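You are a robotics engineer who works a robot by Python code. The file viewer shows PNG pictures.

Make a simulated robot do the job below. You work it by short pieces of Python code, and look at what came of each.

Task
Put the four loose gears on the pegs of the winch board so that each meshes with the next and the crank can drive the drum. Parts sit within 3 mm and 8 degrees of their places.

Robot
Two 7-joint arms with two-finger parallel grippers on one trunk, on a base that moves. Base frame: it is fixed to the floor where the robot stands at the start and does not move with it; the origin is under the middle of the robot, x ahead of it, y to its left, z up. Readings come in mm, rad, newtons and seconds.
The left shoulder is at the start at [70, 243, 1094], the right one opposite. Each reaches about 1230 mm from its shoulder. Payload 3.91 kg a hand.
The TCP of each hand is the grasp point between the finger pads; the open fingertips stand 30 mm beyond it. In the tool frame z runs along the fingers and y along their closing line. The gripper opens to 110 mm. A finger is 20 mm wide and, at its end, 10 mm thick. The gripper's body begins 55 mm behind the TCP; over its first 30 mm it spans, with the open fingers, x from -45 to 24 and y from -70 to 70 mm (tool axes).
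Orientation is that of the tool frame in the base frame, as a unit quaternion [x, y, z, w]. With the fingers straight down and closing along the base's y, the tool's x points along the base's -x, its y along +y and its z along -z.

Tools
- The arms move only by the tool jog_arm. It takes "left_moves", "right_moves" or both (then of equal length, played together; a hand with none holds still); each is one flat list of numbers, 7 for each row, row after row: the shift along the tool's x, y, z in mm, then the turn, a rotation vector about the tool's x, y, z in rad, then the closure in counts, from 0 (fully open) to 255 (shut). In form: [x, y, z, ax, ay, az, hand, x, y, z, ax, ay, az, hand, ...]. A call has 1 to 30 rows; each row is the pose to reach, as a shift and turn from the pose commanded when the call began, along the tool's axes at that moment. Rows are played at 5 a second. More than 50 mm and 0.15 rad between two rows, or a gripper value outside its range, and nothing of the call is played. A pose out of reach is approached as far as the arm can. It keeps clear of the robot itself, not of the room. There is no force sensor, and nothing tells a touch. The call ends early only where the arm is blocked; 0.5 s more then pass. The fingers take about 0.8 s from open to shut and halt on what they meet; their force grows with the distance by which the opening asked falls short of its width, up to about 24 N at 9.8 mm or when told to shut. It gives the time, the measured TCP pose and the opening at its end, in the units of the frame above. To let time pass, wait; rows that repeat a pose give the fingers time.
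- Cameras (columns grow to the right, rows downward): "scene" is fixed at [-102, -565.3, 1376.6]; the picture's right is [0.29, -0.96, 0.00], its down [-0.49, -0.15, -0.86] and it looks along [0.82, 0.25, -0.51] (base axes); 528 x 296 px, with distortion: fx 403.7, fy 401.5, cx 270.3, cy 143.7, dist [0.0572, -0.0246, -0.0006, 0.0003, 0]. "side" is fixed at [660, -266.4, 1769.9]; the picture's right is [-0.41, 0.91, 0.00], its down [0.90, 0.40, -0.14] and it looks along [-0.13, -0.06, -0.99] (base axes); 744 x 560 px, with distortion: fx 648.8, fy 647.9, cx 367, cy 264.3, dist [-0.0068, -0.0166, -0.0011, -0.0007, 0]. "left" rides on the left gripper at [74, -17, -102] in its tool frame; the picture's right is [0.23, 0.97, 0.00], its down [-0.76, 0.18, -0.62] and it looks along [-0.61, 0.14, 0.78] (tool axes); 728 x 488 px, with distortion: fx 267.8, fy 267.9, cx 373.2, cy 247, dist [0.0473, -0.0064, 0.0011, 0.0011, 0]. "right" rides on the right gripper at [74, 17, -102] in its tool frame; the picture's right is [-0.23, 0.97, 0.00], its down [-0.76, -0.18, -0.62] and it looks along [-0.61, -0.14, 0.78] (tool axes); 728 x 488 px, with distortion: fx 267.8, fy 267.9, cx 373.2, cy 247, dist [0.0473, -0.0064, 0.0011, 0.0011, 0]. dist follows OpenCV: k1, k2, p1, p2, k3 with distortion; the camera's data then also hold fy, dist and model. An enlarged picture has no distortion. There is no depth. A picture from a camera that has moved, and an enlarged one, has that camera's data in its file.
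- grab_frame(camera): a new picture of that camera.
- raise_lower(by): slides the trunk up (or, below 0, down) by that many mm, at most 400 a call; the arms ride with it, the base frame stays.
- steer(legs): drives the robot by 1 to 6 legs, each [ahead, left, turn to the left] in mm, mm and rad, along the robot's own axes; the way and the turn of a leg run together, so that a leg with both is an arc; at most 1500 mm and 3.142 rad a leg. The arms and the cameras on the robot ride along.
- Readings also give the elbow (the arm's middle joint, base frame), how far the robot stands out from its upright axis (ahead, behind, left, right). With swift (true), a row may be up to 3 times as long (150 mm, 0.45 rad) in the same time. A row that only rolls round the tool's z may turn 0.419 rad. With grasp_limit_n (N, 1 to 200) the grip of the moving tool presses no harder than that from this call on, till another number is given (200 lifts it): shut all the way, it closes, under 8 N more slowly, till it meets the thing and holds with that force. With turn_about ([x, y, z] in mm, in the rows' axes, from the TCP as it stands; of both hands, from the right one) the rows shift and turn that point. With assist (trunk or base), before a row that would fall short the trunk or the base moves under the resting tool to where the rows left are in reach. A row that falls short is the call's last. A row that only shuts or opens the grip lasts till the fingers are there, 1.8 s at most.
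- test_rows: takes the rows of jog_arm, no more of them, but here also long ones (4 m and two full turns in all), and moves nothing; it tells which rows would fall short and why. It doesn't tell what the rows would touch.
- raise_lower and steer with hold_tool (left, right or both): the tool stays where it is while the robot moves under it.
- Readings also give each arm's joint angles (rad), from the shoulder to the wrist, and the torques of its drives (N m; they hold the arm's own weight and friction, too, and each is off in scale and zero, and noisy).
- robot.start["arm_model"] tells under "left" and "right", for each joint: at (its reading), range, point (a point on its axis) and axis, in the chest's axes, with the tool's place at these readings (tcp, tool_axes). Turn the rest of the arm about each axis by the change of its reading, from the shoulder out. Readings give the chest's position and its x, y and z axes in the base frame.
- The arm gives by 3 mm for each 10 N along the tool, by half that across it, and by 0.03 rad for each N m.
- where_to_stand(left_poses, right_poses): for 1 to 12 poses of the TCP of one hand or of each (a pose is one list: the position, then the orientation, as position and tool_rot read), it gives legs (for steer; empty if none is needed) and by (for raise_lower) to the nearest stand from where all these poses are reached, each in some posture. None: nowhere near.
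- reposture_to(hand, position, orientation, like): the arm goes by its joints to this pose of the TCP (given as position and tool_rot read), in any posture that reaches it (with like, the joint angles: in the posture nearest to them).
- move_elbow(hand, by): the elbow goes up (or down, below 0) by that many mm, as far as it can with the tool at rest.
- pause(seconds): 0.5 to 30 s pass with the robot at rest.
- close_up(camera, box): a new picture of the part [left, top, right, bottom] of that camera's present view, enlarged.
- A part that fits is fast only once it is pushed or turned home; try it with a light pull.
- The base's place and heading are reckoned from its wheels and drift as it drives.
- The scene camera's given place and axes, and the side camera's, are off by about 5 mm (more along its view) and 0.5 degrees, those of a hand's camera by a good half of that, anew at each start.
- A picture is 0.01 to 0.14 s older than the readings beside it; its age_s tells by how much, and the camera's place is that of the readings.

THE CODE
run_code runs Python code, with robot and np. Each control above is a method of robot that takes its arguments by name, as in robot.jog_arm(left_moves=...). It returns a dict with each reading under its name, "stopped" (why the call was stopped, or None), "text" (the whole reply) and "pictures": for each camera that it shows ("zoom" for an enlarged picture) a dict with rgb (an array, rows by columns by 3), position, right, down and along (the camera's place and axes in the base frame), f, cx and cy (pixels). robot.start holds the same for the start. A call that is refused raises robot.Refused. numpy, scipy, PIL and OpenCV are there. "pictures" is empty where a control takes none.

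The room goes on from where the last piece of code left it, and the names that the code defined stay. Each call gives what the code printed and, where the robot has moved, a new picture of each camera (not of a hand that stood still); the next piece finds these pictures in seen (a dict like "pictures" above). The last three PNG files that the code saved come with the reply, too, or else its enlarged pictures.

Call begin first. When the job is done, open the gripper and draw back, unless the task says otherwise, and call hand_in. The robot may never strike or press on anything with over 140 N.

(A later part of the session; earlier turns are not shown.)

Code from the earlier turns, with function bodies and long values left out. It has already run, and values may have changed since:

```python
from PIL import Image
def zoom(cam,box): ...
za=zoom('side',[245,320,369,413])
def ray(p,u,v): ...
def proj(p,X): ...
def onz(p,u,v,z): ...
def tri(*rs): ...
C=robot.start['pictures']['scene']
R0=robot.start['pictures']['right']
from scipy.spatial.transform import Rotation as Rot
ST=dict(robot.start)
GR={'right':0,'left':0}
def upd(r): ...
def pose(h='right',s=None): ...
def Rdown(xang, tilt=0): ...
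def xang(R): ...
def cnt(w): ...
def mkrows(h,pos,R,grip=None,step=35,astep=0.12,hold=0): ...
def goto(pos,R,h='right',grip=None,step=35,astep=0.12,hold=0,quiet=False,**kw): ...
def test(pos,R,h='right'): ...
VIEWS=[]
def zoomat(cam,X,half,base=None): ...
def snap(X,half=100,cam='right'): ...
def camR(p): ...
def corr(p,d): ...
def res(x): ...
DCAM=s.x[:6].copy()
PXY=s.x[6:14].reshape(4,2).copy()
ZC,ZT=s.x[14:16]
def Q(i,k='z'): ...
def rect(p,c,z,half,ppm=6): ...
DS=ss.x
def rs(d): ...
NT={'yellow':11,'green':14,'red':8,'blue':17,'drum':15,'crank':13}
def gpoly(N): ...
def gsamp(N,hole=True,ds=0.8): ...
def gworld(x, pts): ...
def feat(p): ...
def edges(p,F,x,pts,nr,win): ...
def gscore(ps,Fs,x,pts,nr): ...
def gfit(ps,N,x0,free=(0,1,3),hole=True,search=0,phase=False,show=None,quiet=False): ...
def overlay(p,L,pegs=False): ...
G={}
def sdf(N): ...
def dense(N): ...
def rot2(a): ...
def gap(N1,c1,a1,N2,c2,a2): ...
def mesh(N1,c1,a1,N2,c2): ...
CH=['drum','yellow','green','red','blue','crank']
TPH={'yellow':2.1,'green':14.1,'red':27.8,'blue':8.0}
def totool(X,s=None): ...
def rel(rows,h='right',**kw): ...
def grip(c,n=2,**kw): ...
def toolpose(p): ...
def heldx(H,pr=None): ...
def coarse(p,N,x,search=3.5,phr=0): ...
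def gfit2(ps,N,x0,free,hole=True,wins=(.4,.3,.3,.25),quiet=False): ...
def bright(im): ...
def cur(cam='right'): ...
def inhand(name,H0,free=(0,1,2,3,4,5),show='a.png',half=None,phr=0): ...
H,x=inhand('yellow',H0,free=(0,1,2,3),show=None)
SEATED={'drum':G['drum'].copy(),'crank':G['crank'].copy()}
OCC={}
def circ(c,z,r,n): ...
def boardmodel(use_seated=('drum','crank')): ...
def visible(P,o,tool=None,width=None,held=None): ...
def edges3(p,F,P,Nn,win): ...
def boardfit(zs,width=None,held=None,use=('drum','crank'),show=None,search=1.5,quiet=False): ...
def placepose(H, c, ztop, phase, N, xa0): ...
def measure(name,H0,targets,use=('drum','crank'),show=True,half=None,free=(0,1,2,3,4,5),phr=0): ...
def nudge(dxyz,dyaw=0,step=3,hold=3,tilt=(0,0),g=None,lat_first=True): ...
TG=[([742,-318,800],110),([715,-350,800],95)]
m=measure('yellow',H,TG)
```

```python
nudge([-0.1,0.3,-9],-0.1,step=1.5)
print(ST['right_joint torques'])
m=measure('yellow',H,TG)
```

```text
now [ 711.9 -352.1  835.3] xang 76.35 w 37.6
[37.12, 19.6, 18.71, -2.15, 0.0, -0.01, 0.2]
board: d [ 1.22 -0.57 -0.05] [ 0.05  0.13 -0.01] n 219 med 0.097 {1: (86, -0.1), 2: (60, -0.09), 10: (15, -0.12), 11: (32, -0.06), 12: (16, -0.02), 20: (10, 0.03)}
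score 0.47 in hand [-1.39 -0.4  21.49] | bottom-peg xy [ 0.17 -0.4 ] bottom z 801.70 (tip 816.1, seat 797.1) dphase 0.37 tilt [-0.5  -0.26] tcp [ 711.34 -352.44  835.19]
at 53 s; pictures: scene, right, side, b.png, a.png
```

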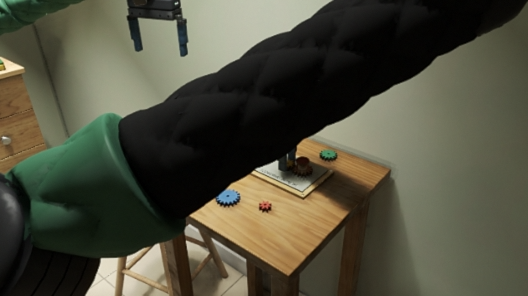

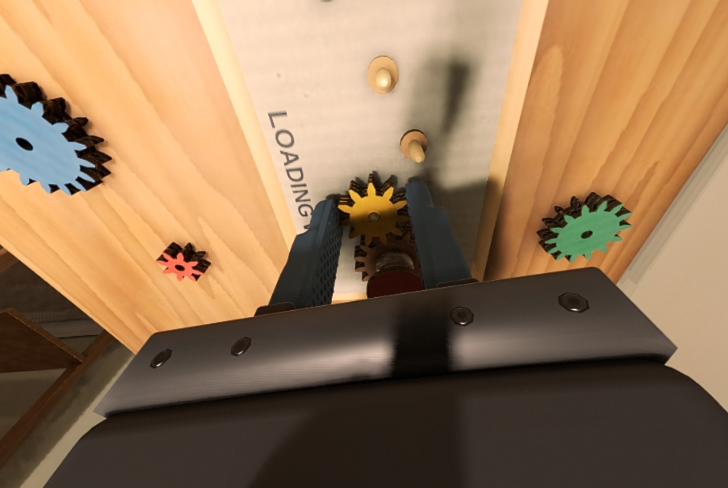

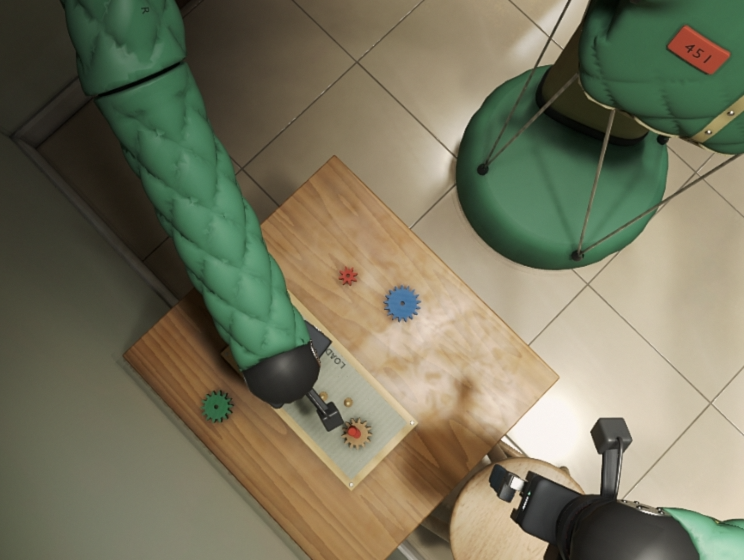

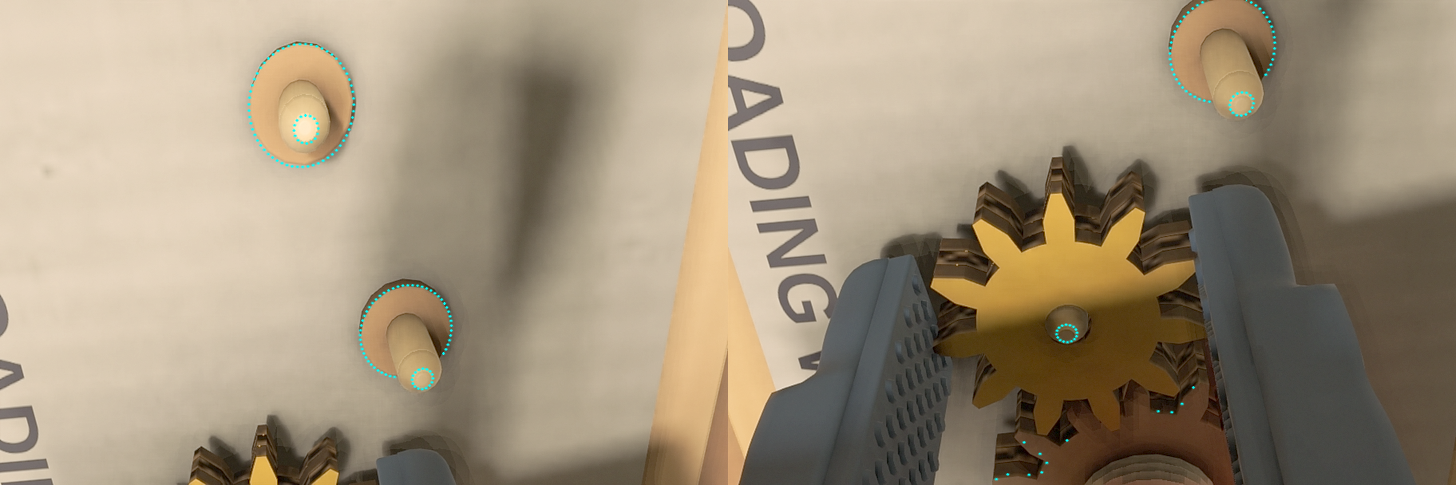

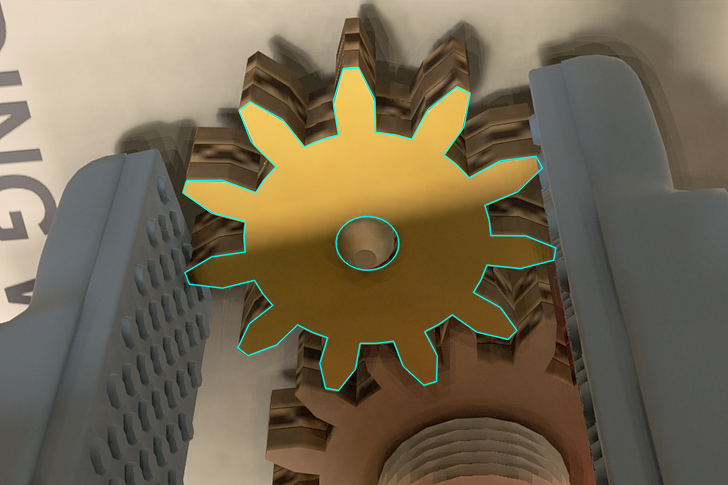

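```python
nudge([0,0.1,-5.3],0,step=1.5)
print(ST['right_joint torques'])
m=measure('yellow',H,TG,show=False)
grip(cnt(47),4)
nudge([0,0,70],step=10,hold=2)
OCC[0]='yellow'
pf=cur(); zs=[zoomat('right',[715,-350,809],70,pf),zoomat('right',[738,-295,800],110,pf)]
d=boardfit(zs,show='b.png')
q=corr(corr(zs[0],DCAM),d)
x,sc=coarse(q,11,[*PXY[0],809,2.1,0,0],search=1.4,phr=4); x=gfit2([q],11,x,(0,1,2,3,4,5)); SEATED['yellow']=x
xd=gfit2([q],15,G['drum'],(3,),hole=False)
q['rgb']=bright(q['rgb']);Image.fromarray(overlay(q,[(11,x),(15,xd)])).save('a.png')
```

```text
now [ 711.  -351.2  830.4] xang 76.35 w 37.6
[35.95, 19.11, 18.32, -2.37, 0.06, 0.22, 0.14]
board: d [-0.34 -0.82 -0.72] [ 0.03  0.02 -0.02] n 218 med 0.102 {1: (82, -0.1), 2: (56, -0.06), 10: (13, -0.06), 11: (32, -0.04), 12: (16, -0.02), 20: (19, 0.0)}
score 0.42 in hand [-1.37 -0.41 21.44] | bottom-peg xy [ 0.2  -0.09] bottom z 797.36 (tip 816.1, seat 797.1) dphase 0.41 tilt [-0.62  0.01] tcp [ 711.51 -352.1   830.8 ]
now [ 711.9 -350.9  830.3] xang 76.35 w 47.6
now [ 711.7 -350.8  900.3] xang 76.35 w 47.6
board: d [ 0.85 -0.24 -0.46] [ 0.04  0.17 -0.03] n 256 med 0.074 {1: (71, -0.08), 2: (60, -0.03), 3: (24, -0.07), 10: (16, -0.02), 11: (32, -0.03), 12: (16, -0.03), 20: (37, 0.08)}
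N 11 fit [ 710.88 -353.73  808.81    2.58   -0.07   -0.13] dil 0.03 med 0.043 inl 1.00
N 15 fit [ 705.61 -393.45  808.28   22.56    0.      0.  ] dil 0.03 med 0.057 inl 1.00
at 58 s; pictures: scene, right, side, b.png, a.png
```

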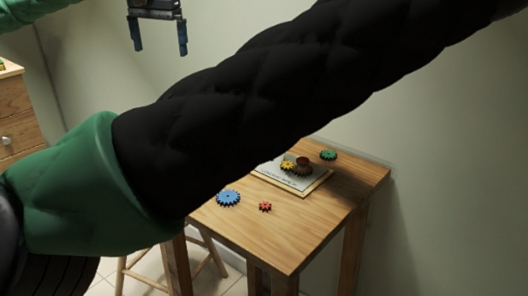

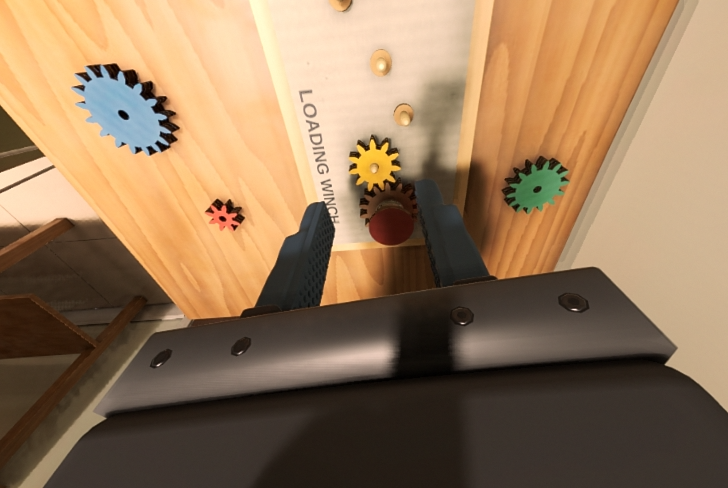

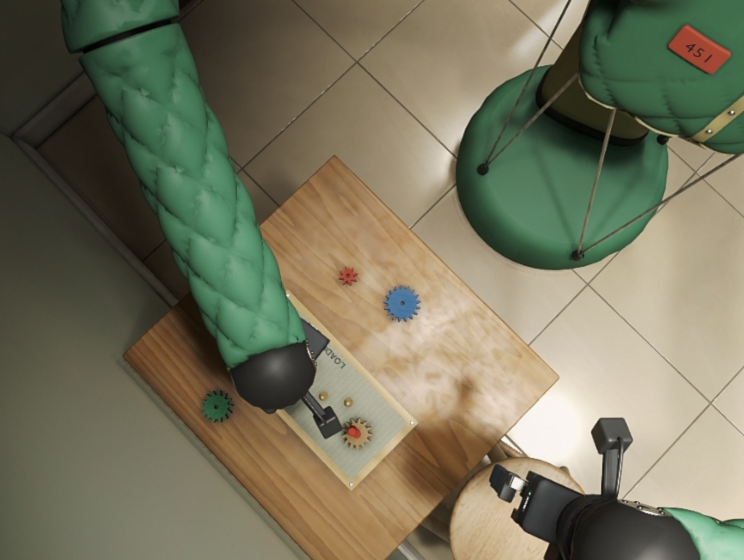

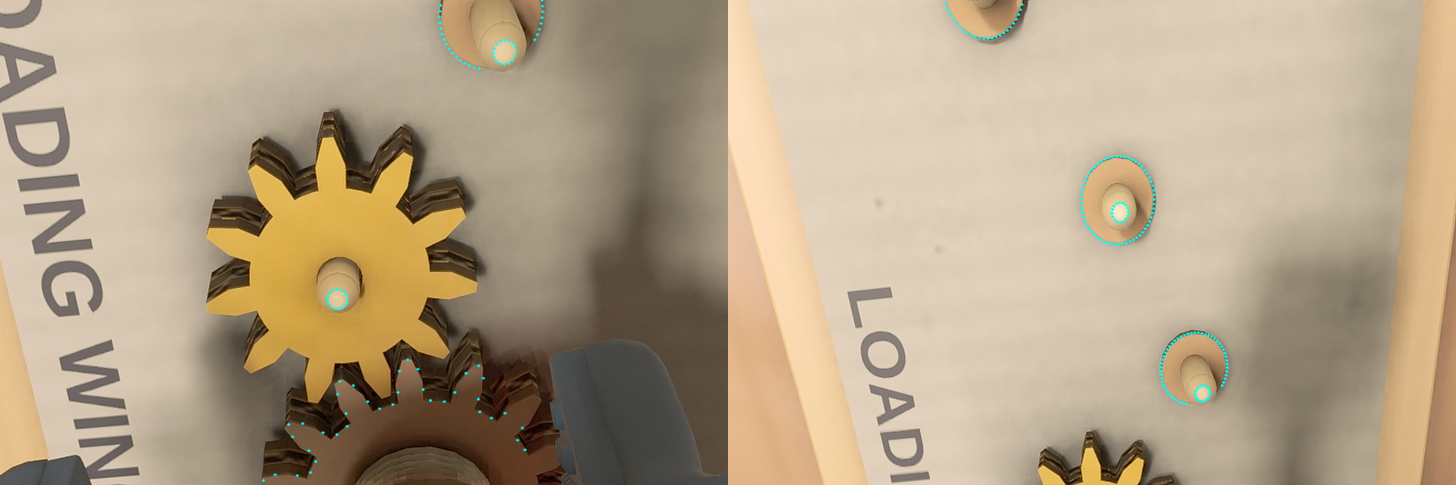

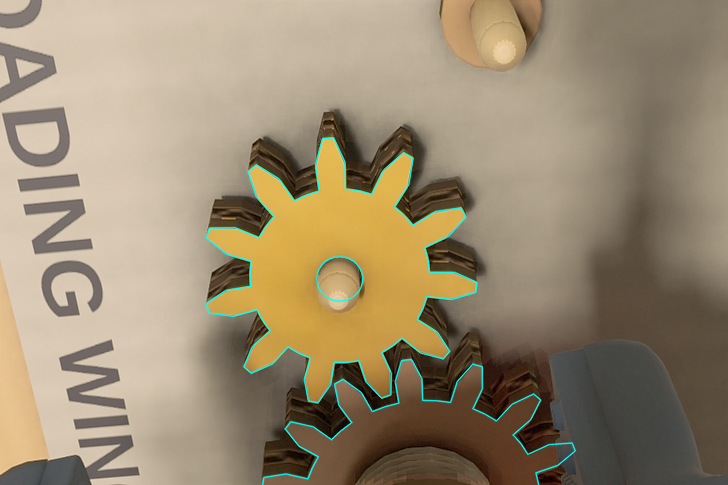

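```python
w1=zoom('side',[60,170,200,320]); w2=zoom('scene',[30,130,150,200]); w3=zoom('side',[200,310,360,440])
```

```text
at 58 s; pictures: 144_zoom.png, 145_zoom.png, 146_zoom.png
```

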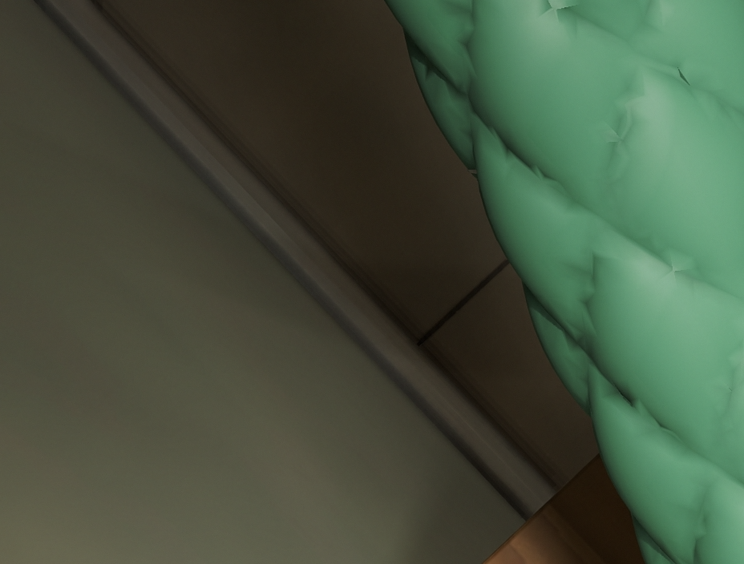

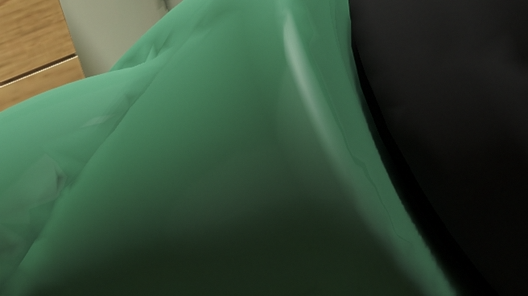

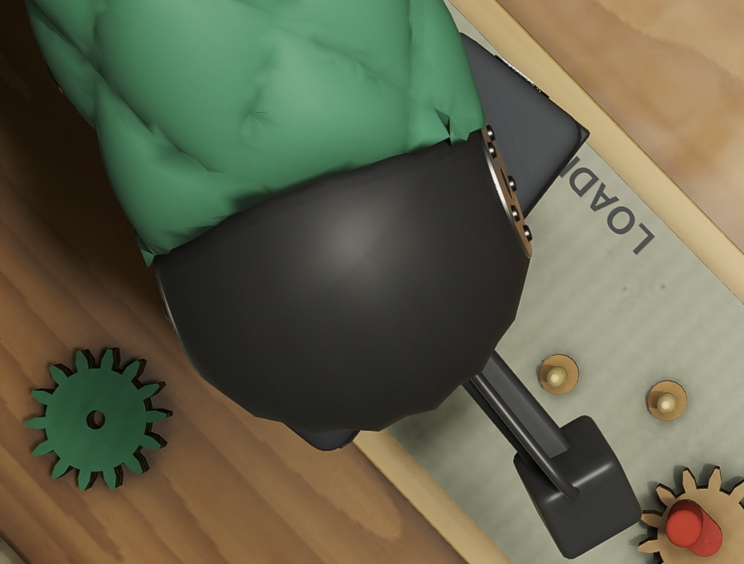

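```python
nW=np.array([.931,-.364,0]); nW/=np.linalg.norm(nW)
q=corr(w1,DS)
for uv in [(420,345),(95,2),(555,488)]: X=onz(q,*uv,0); print('floor edge',X,X@nW)
for uv in [(36,2),(290,275),(528,517)]: print('wall/skirting top',[round(onz(q,*uv,z)@nW,1) for z in (60,80,100,120)])
q=corr(w3,DS)
for uv in [(155,260),(200,372),(260,418),(330,430),(440,405),(530,258),(20,200)]: X=onz(q,*uv,1090); print('wrist',X,np.linalg.norm(X[:2]-pose()[0][:2]),(X-pose()[0])@nW)
im=VIEWS[0]['full']['rgb']
Image.fromarray(bright(R0['rgb'][80:200,170:480])).resize((1240,480),Image.BICUBIC).save('a.png')
Image.fromarray(bright(C['rgb'][130:200,30:150])).resize((960,560),Image.BICUBIC).save('b.png')
```

```text
floor edge [ 677.34 -935.9     0.  ] 971.6309997977279
floor edge [  544.47 -1276.51     0.  ] 971.9153088402123
floor edge [ 731.33 -798.2     0.  ] 971.773555760364
wall/skirting top [np.float64(993.7), np.float64(990.5), np.float64(987.2), np.float64(984.0)]
wall/skirting top [np.float64(995.4), np.float64(992.1), np.float64(988.8), np.float64(985.6)]
wall/skirting top [np.float64(990.4), np.float64(987.2), np.float64(984.0), np.float64(980.7)]
wrist [ 733.37 -390.55 1090.  ] 45.73373002441764 35.90607952889646
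wrist [ 752.79 -369.21 1090.  ] 46.247252308824876 46.22662537190201
wrist [ 756.67 -351.47 1090.  ] 46.42566572715981 43.37612004353022
wrist [ 752.39 -335.03 1090.  ] 45.100937743104204 33.402381414726385
wrist [ 736.39 -313.55 1090.  ] 45.744889765393204 10.679320946794025
wrist [ 696.13 -308.43 1090.  ] 44.93331676272536 -28.67469295262915
wrist [ 733.79 -426.48 1090.  ] 78.9802195336285 49.38098936063285
at 58 s; pictures: a.png, b.png
```

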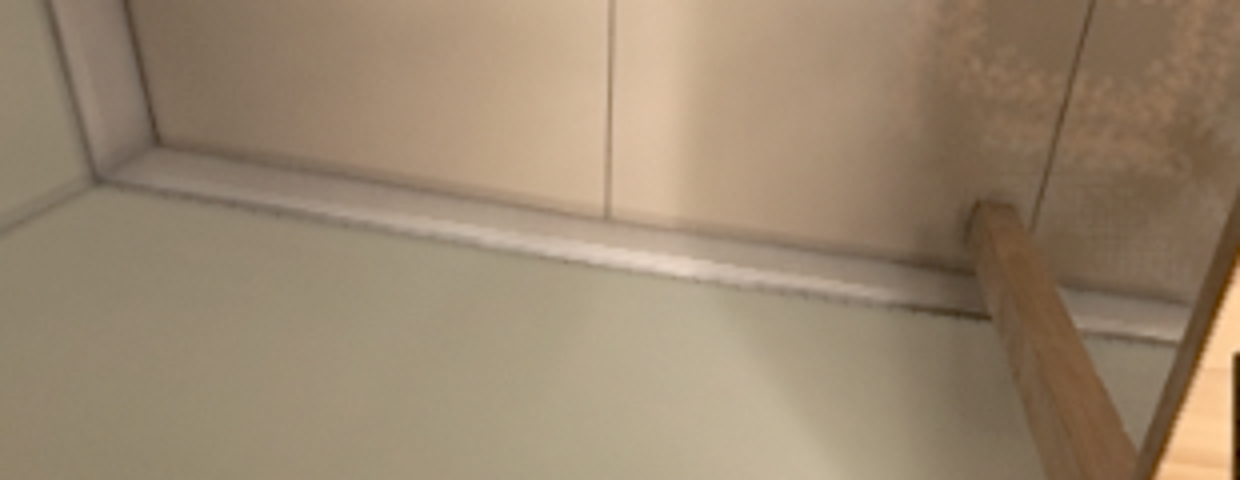

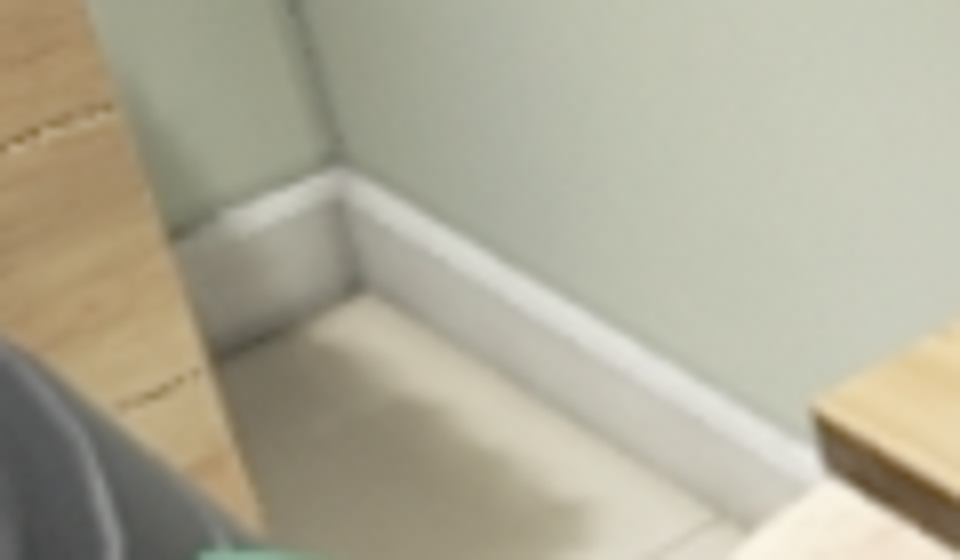

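```python
Rg=Rdown(168.6,-7); print('wrist offset along wall normal',Rg.apply([0,0,-190])@nW)
assert Rg.apply([0,0,-190])@nW<0
def graspos(c,Rg,depth=21.0): return np.array(c[:3])-Rg.apply([0,-0.4,depth])
cur(); goto([740,-380,915],Rg,grip=cnt(62))
cur(); tp=graspos([820.8,-439.5,792.7],Rg); goto(tp+[-15,6,60],Rg,step=20,hold=2)
print(ST['right_elbow'])
pf=cur(); z=zoomat('right',G['green'][:3],75,pf); q=corr(z,DCAM)
x,sc=coarse(q,14,np.r_[820.8,-439.5,792.7,14.4,0,0],phr=3); x=gfit2([q],14,x,(0,1,2,3)); print(sc)
q['rgb']=bright(q['rgb']);Image.fromarray(overlay(q,[(14,x)])).save('a.png')
```

```text
wrist offset along wall normal -22.806590542216025
right at [ 739.5 -381.   914.3] err [-0.5 -1.  -0.7] rot err deg [ 0.12 -0.04 -0.09] w 62.6
right at [ 805.2 -433.2  874.7] err [ 1.83 -0.6   1.16] rot err deg [ 0.14 -0.04 -0.32] w 62.6
[371.0, -651.4, 1278.8]
N 14 fit [ 820.16 -439.07  793.86   14.22    0.      0.  ] dil 0.04 med 0.041 inl 0.99
0.7793078796702366
at 63 s; pictures: scene, right, side, a.png
```

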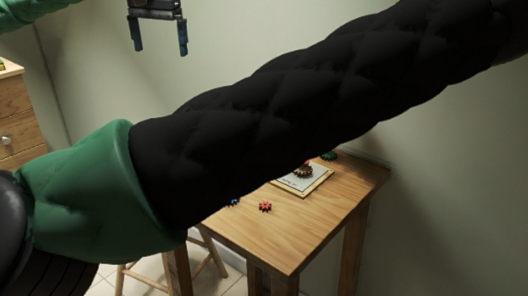

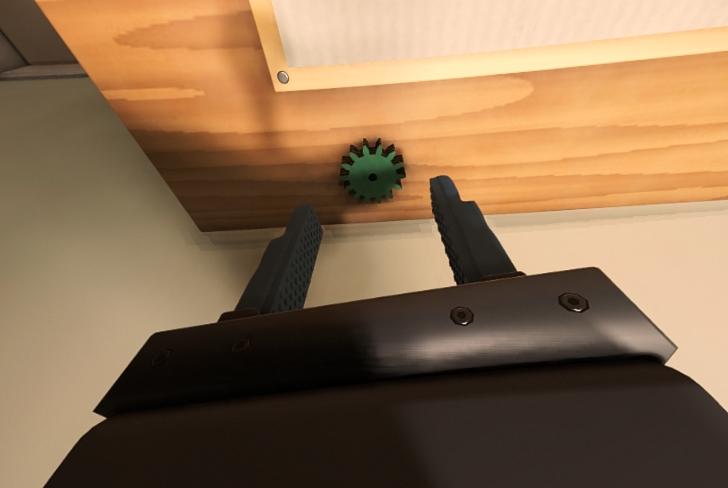

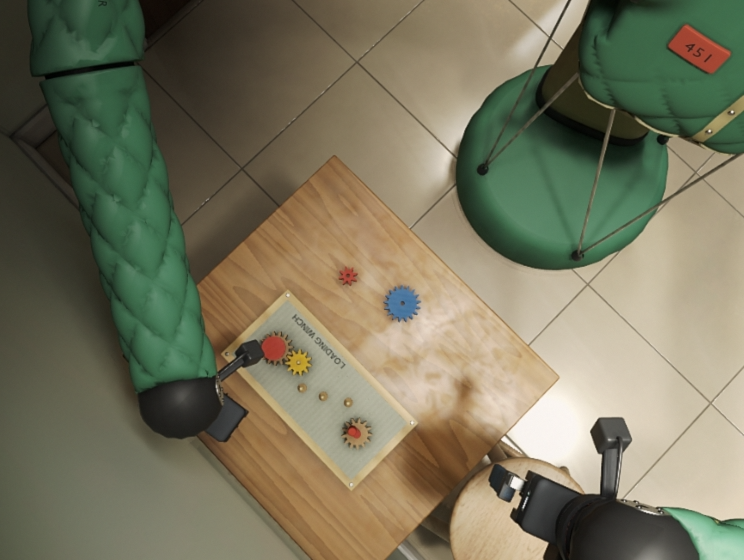

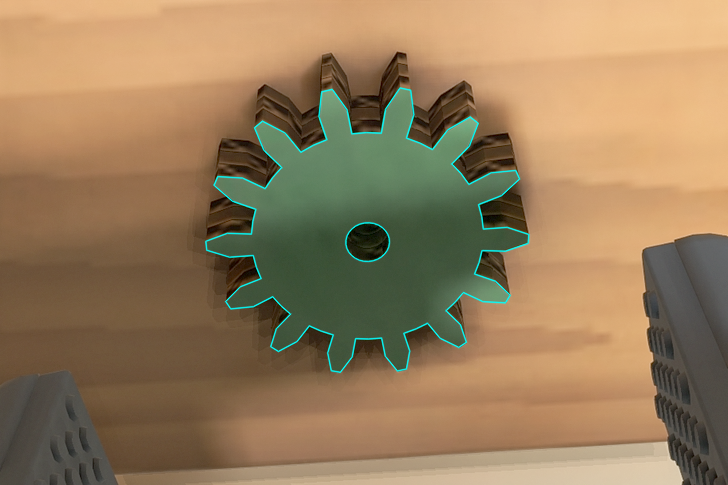

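```python
G['green']=x.copy(); G['green'][:3]=[820.5,-439.2,793.0]
tp=graspos(G['green'],Rg)
cur(); goto(tp+[-2,0,14],Rg,step=12,hold=1)
cur(); goto(tp,Rg,step=4,hold=2)
def look(name,x0,half,show='a.png',phr=3):
    pf=cur(); z=zoomat('right',x0[:3],half,pf); q=corr(z,DCAM)
    x,sc=coarse(q,NT[name],x0,phr=phr); x=gfit2([q],NT[name],x,(0,1,2,3))
    p,Rm=toolpose(z); H=(Rm.inv().apply(x[:3]-p),Rm.inv()*Rot.from_euler('z',x[3],degrees=True)); N=NT[name]
    print('score %.2f rel tool'%sc,H[0],'closing line minus tooth %.1f (pitch %.1f)'%((xang(Rm)-90-x[3])%(360/N),360/N))
    q['rgb']=bright(q['rgb']);Image.fromarray(overlay(q,[(N,x)])).save(show)
    return H,x
H,x=look('green',G['green'],85)
```

```text
right at [ 816.1 -437.7  826.5] err [ 0.03  0.6  -1.34] rot err deg [ 0.1  -0.04  0.25] w 62.6
right at [ 819.2 -437.7  813.7] err [ 1.13  0.6  -0.14] rot err deg [-0.24 -0.01  0.23] w 62.6
N 14 fit [ 819.66 -437.71  793.44   14.39    0.      0.  ] dil 0.03 med 0.045 inl 1.00
score 0.75 rel tool [ 1.88 -0.69 20.78] closing line minus tooth 13.2 (pitch 25.7)
at 66 s; pictures: scene, right, side, a.png
```

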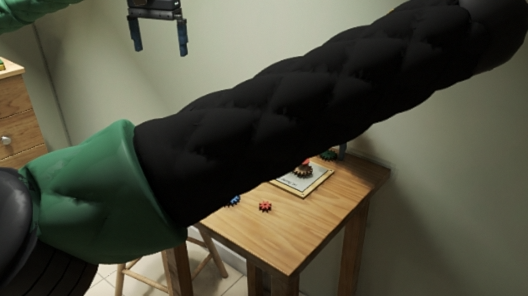

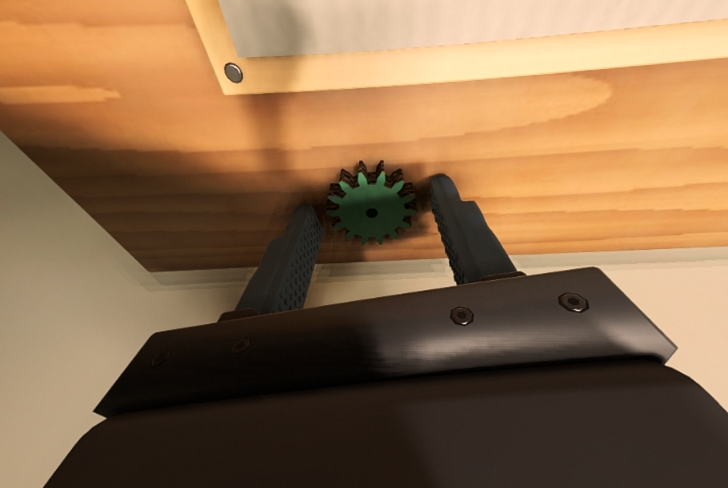

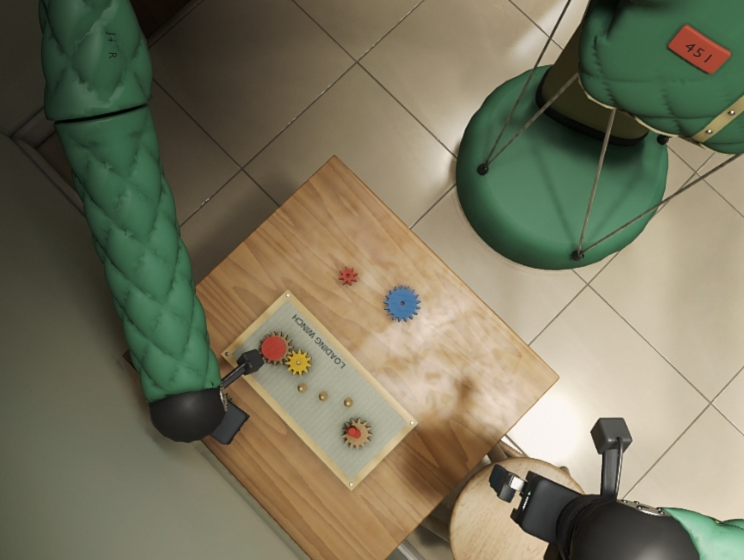

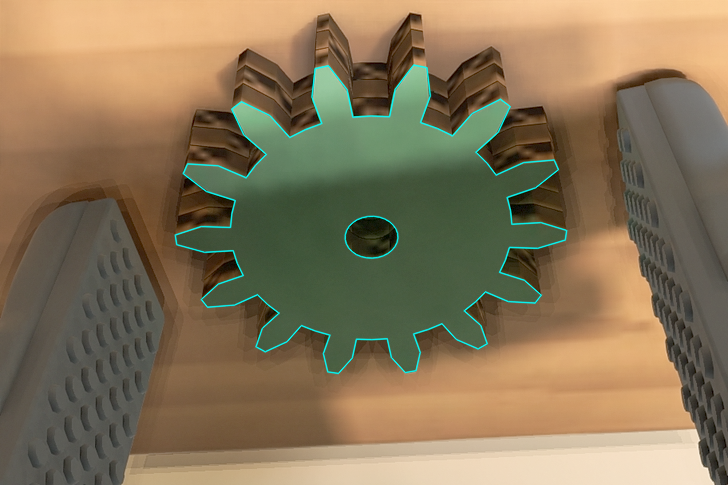

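```python
dx=pose()[1].apply([1.6,0,0]); nudge([dx[0],dx[1],0],hold=1)
H,x=look('green',x,85,show='b.png')
grip(cnt(51)); grip(255,3)
nudge([0,0,15],step=5,hold=0)
nudge([-25,10,40],step=15,lat_first=False,hold=2)
H,x=inhand('green',H,phr=2)
```

```text
now [ 817.1 -437.9  813.4] xang 168.86 w 62.6
N 14 fit [ 819.85 -438.14  793.59   14.33    0.      0.  ] dil 0.03 med 0.041 inl 1.00
score 0.69 rel tool [ 0.32 -0.96 21.07] closing line minus tooth 13.2 (pitch 25.7)
now [ 817.  -438.1  813.3] xang 168.40 w 51.3
now [ 817.4 -438.1  813.2] xang 168.40 w 45.9
now [ 816.6 -437.7  829.6] xang 168.40 w 45.9
now [ 793.3 -427.4  869.9] xang 168.40 w 45.9
N 14 fit [ 794.95 -429.76  848.45   14.28   -0.29   -0.05] dil 0.02 med 0.041 inl 0.97
score 0.63 in hand [ 0.43 -0.62 20.8 ] axis [ -6.88  -0.21 -56.88] phase-xang 0.16
at 71 s; pictures: scene, right, side, b.png, a.png
```

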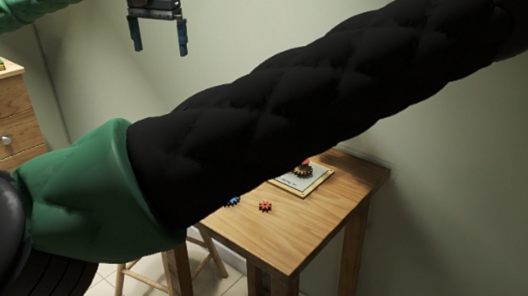

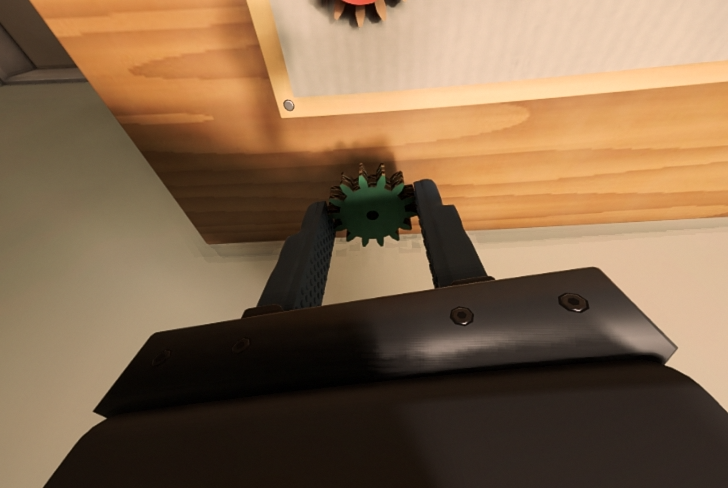

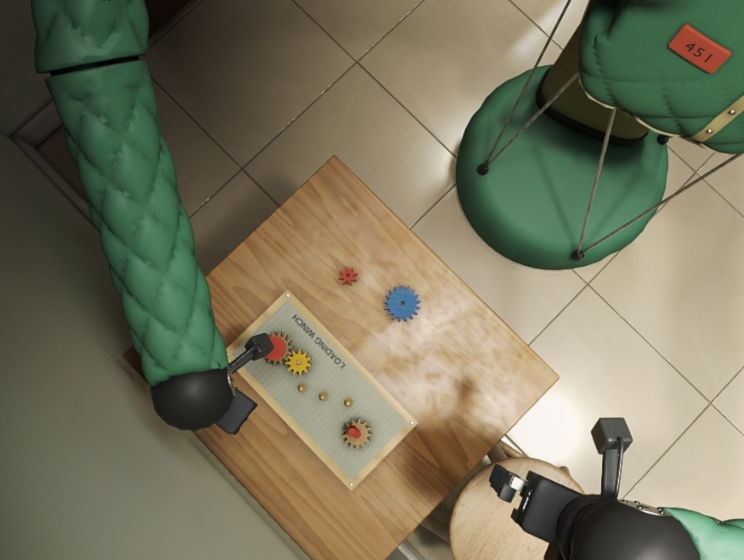

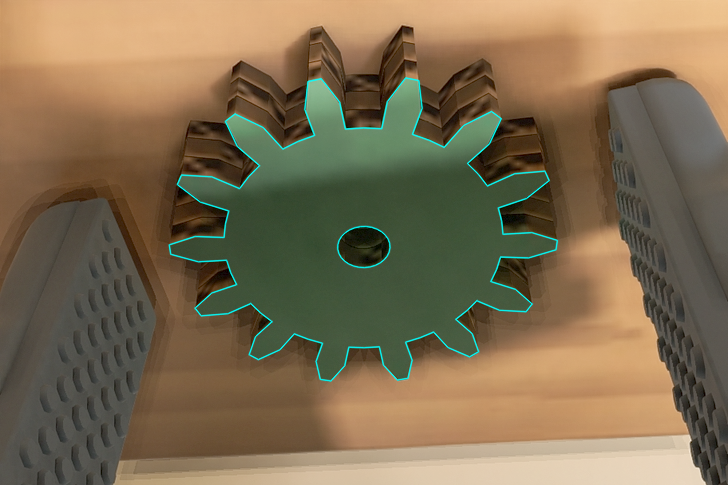

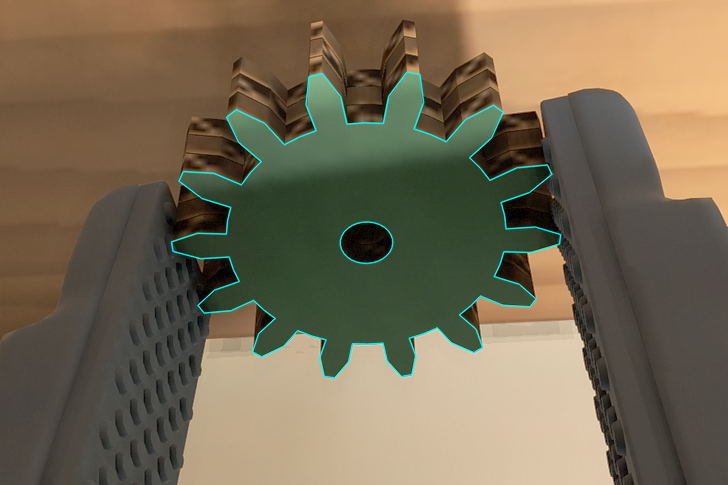

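```python
TPH['green']=13.9
tp,Rp=placepose(H,PXY[1],ZT+12+12,TPH['green'],14,220); print(tp,xang(Rp))
cur(); goto([780,-420,910],pose()[1])
cur(); goto([tp[0],tp[1],910],Rp,hold=1)
cur(); goto(tp,Rp,step=12,hold=2)
TG=[([710,-360,809],100),([742,-290,805],110)]
USE=('drum','crank','yellow')
m=measure('green',H,TG,use=USE)
```

```text
[ 741.31 -335.02  860.83] 219.4197130052103
right at [ 781.7 -418.5  910.5] err [1.7 1.5 0.5] rot err deg [ 0.15 -0.08  0.02] w 45.9
right at [ 740.3 -336.4  907.2] err [-1.01 -1.38 -2.8 ] rot err deg [-0.01 -0.23  0.43] w 45.9
right at [ 739.7 -334.   861. ] err [-1.61  1.02  0.17] rot err deg [ 0.09 -0.05 -0.28] w 45.9
board: d [ 0.16 -0.36 -0.44] [ 0.03 -0.03 -0.03] n 144 med 0.086 {10: (16, 0.18), 20: (23, 0.22), 22: (105, 0.05)}
score 0.45 in hand [ 0.55 -0.61 20.56] | bottom-peg xy [-1.58  1.8 ] bottom z 828.32 (tip 816.1, seat 797.1) dphase 0.00 tilt [-0.    0.14] tcp [ 739.82 -333.14  860.79]
at 75 s; pictures: scene, right, side, b.png, a.png
```

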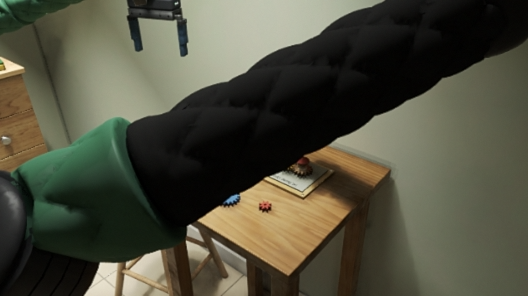

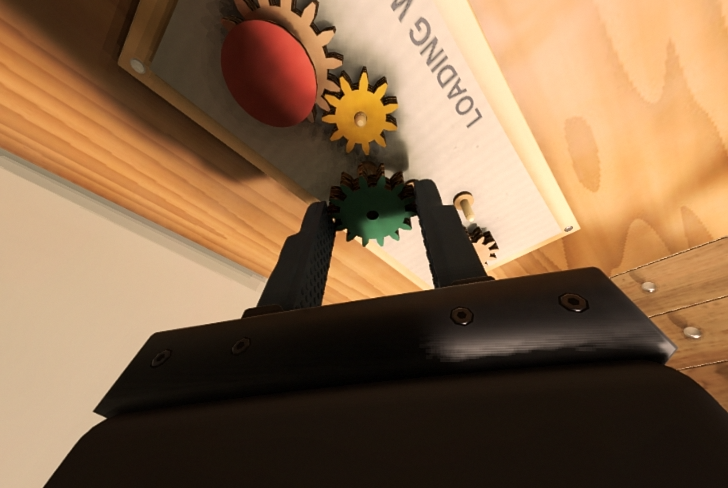

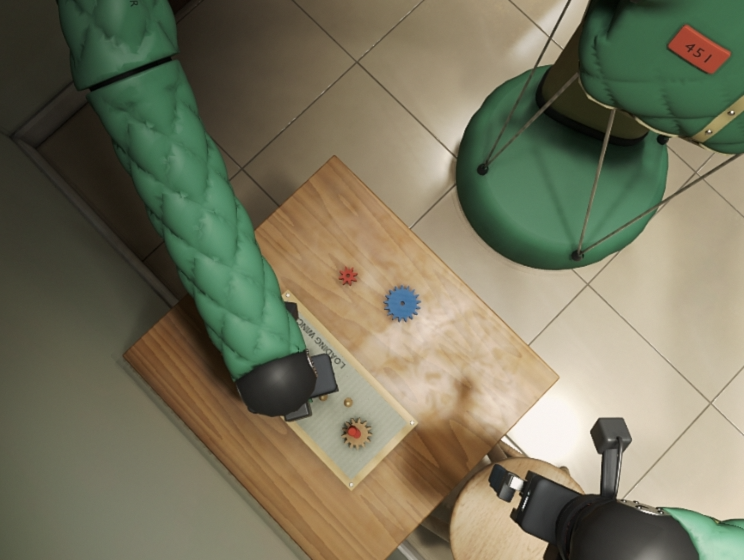

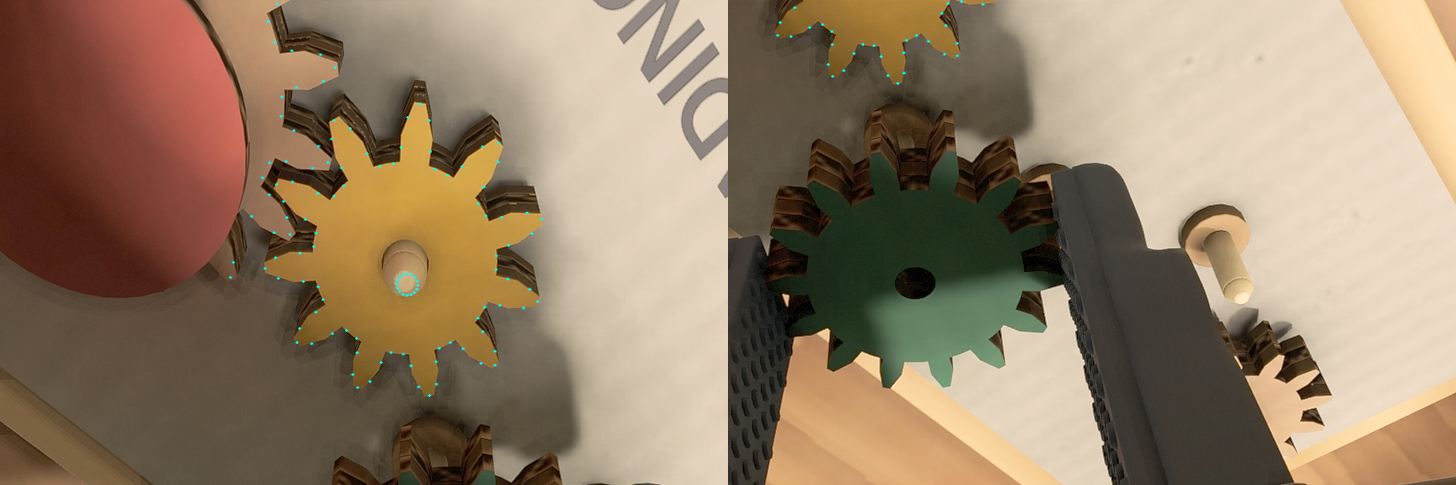

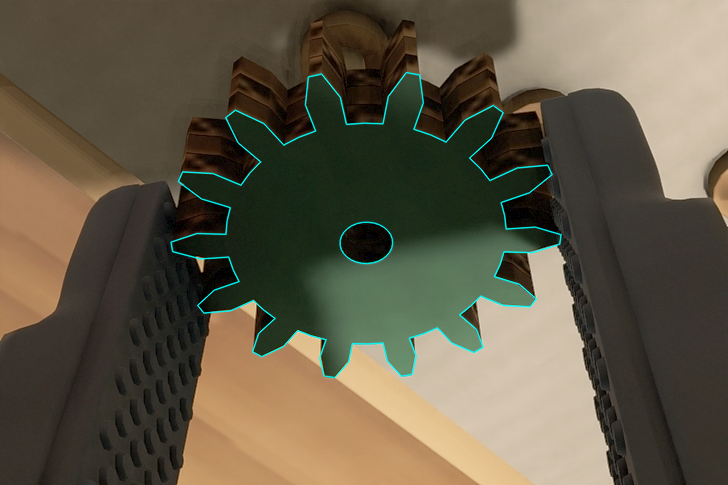

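```python
xd=G['drum'].copy(); xd[2]=809.0; SEATED['drum']=gfit2([corr(za,DS)],15,xd,(0,1,3),hole=False)
def visible(P,o,tool=None,width=None,held=None):
    d=o-P; d/=np.linalg.norm(d,axis=1)[:,None]; ts=np.arange(1.0,170,1.0)
    X=P[:,None,:]+ts[None,:,None]*d[:,None,:]; hid=np.zeros(X.shape[:2],bool)
    def cyl(c,r,z0,z1): return (np.hypot(X[...,0]-c[0],X[...,1]-c[1])<r)&(X[...,2]>z0)&(X[...,2]<z1)
    for c in PXY: hid|=cyl(c,3.6,ZC,ZT-.2)
    hid|=cyl(G['drum'],18.5,830,835)|cyl(G['drum'],13,810.5,831)|cyl((766,-242.3),7.5,810.5,845)
    for nm,x in SEATED.items(): hid|=cyl(x,1.5*NT[nm]+3,ZC,807.5)
    if held is not None:
        x,N=held; hid|=cyl(x,1.5*N+3.5,x[2]-12.5,x[2]+.5)
    if tool is not None:
        Y=tool[1].inv().apply((X-tool[0]).reshape(-1,3)).reshape(X.shape); ay=abs(Y[...,1])
        hid|=(abs(Y[...,0])<11.5)&(ay>width/2-1.5)&(ay<width/2+np.where(Y[...,2]>10,12.5,18))&(Y[...,2]<32)&(Y[...,2]>-56)
        hid|=(Y[...,0]<27)&(Y[...,0]>-47)&(ay<72)&(Y[...,2]<-53)
    return ~hid.any(1)
nudge([-m['err'][0],-m['err'][1],818.5-m['bot'][2]],-m['dph'])
m=measure('green',H,TG,use=USE)
```

```text
N 15 fit [ 705.75 -393.4   809.     22.15    0.      0.  ] dil 0.02 med 0.039 inl 1.00
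now [ 742.  -336.9  852.1] xang 219.13 w 45.9
board: d [ 0.23 -0.34 -1.21] [ 0.09 -0.01 -0.08] n 195 med 0.097 {3: (28, -0.07), 10: (16, 0.15), 13: (13, 0.05), 20: (22, 0.25), 21: (14, 0.19), 22: (102, 0.07)}
score 0.40 in hand [ 0.39 -0.65 20.84] | bottom-peg xy [ 0.6  -0.87] bottom z 818.48 (tip 816.1, seat 797.1) dphase 0.01 tilt [0.07 0.27] tcp [ 741.9  -335.9   851.21]
at 77 s; pictures: scene, right, side, b.png, a.png
```

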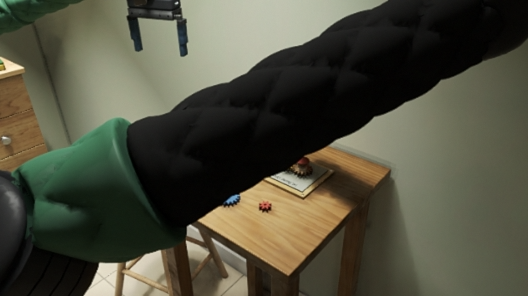

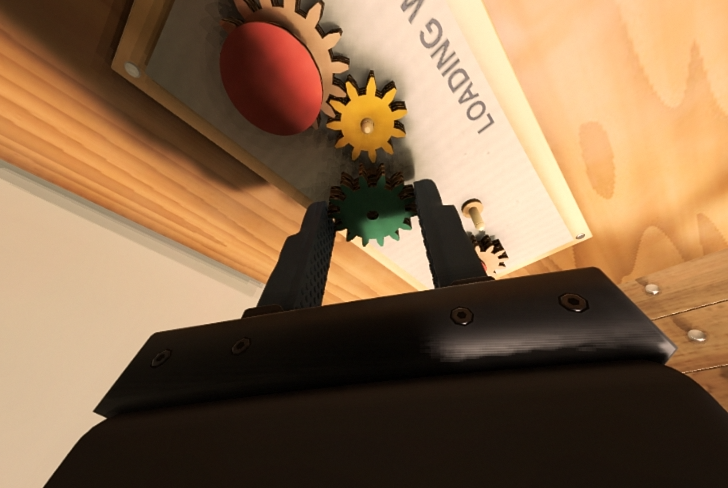

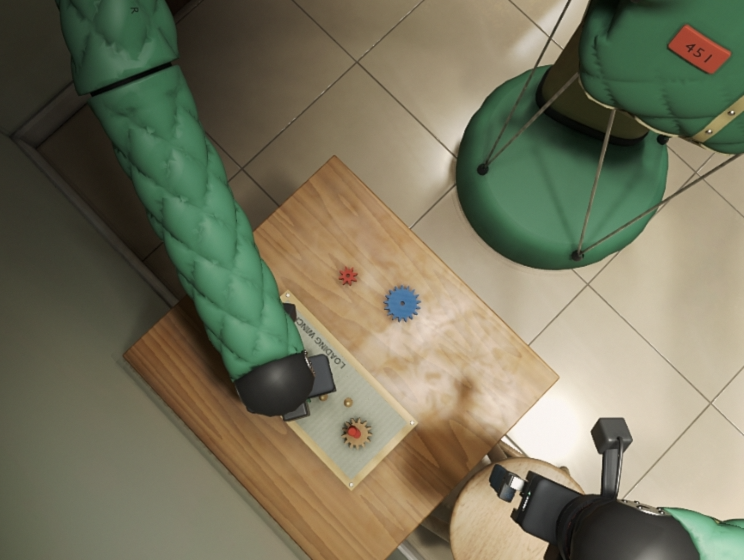

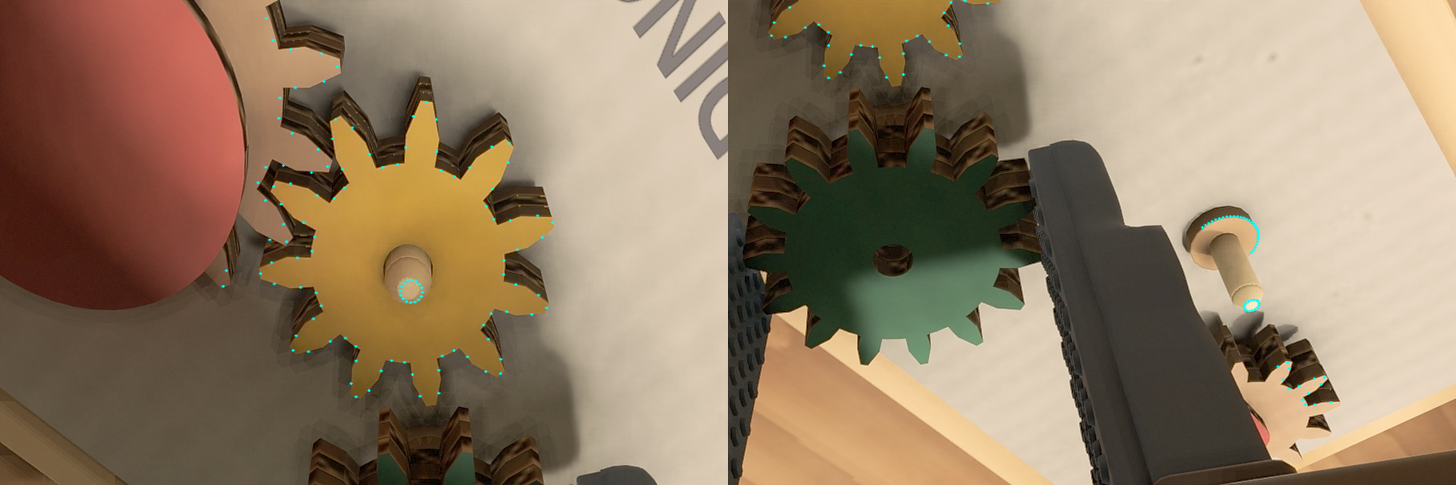

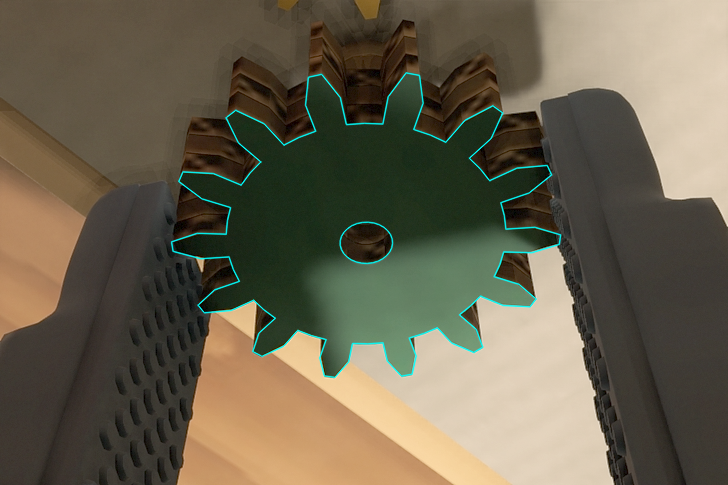

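```python
nudge([-0.45,0.65,-7],0,step=1.5)
print(ST['right_joint torques'])
m=measure('green',H,TG,use=USE)
```

```text
now [ 740.2 -336.2  844.5] xang 219.24 w 45.9
[37.53, 20.03, 20.41, -1.6, -0.23, 0.74, 0.18]
board: d [-0.11 -0.53 -0.92] [ 0.08  0.02 -0.06] n 178 med 0.103 {3: (27, -0.05), 10: (16, 0.05), 13: (8, 0.08), 20: (23, 0.24), 21: (6, 0.29), 22: (98, 0.09)}
score 0.43 in hand [ 0.42 -0.64 20.79] | bottom-peg xy [ 0.07 -0.06] bottom z 811.64 (tip 816.1, seat 797.1) dphase -0.01 tilt [-0.06  0.44] tcp [ 741.5  -335.02  844.33]
at 79 s; pictures: scene, right, side, b.png, a.png
```

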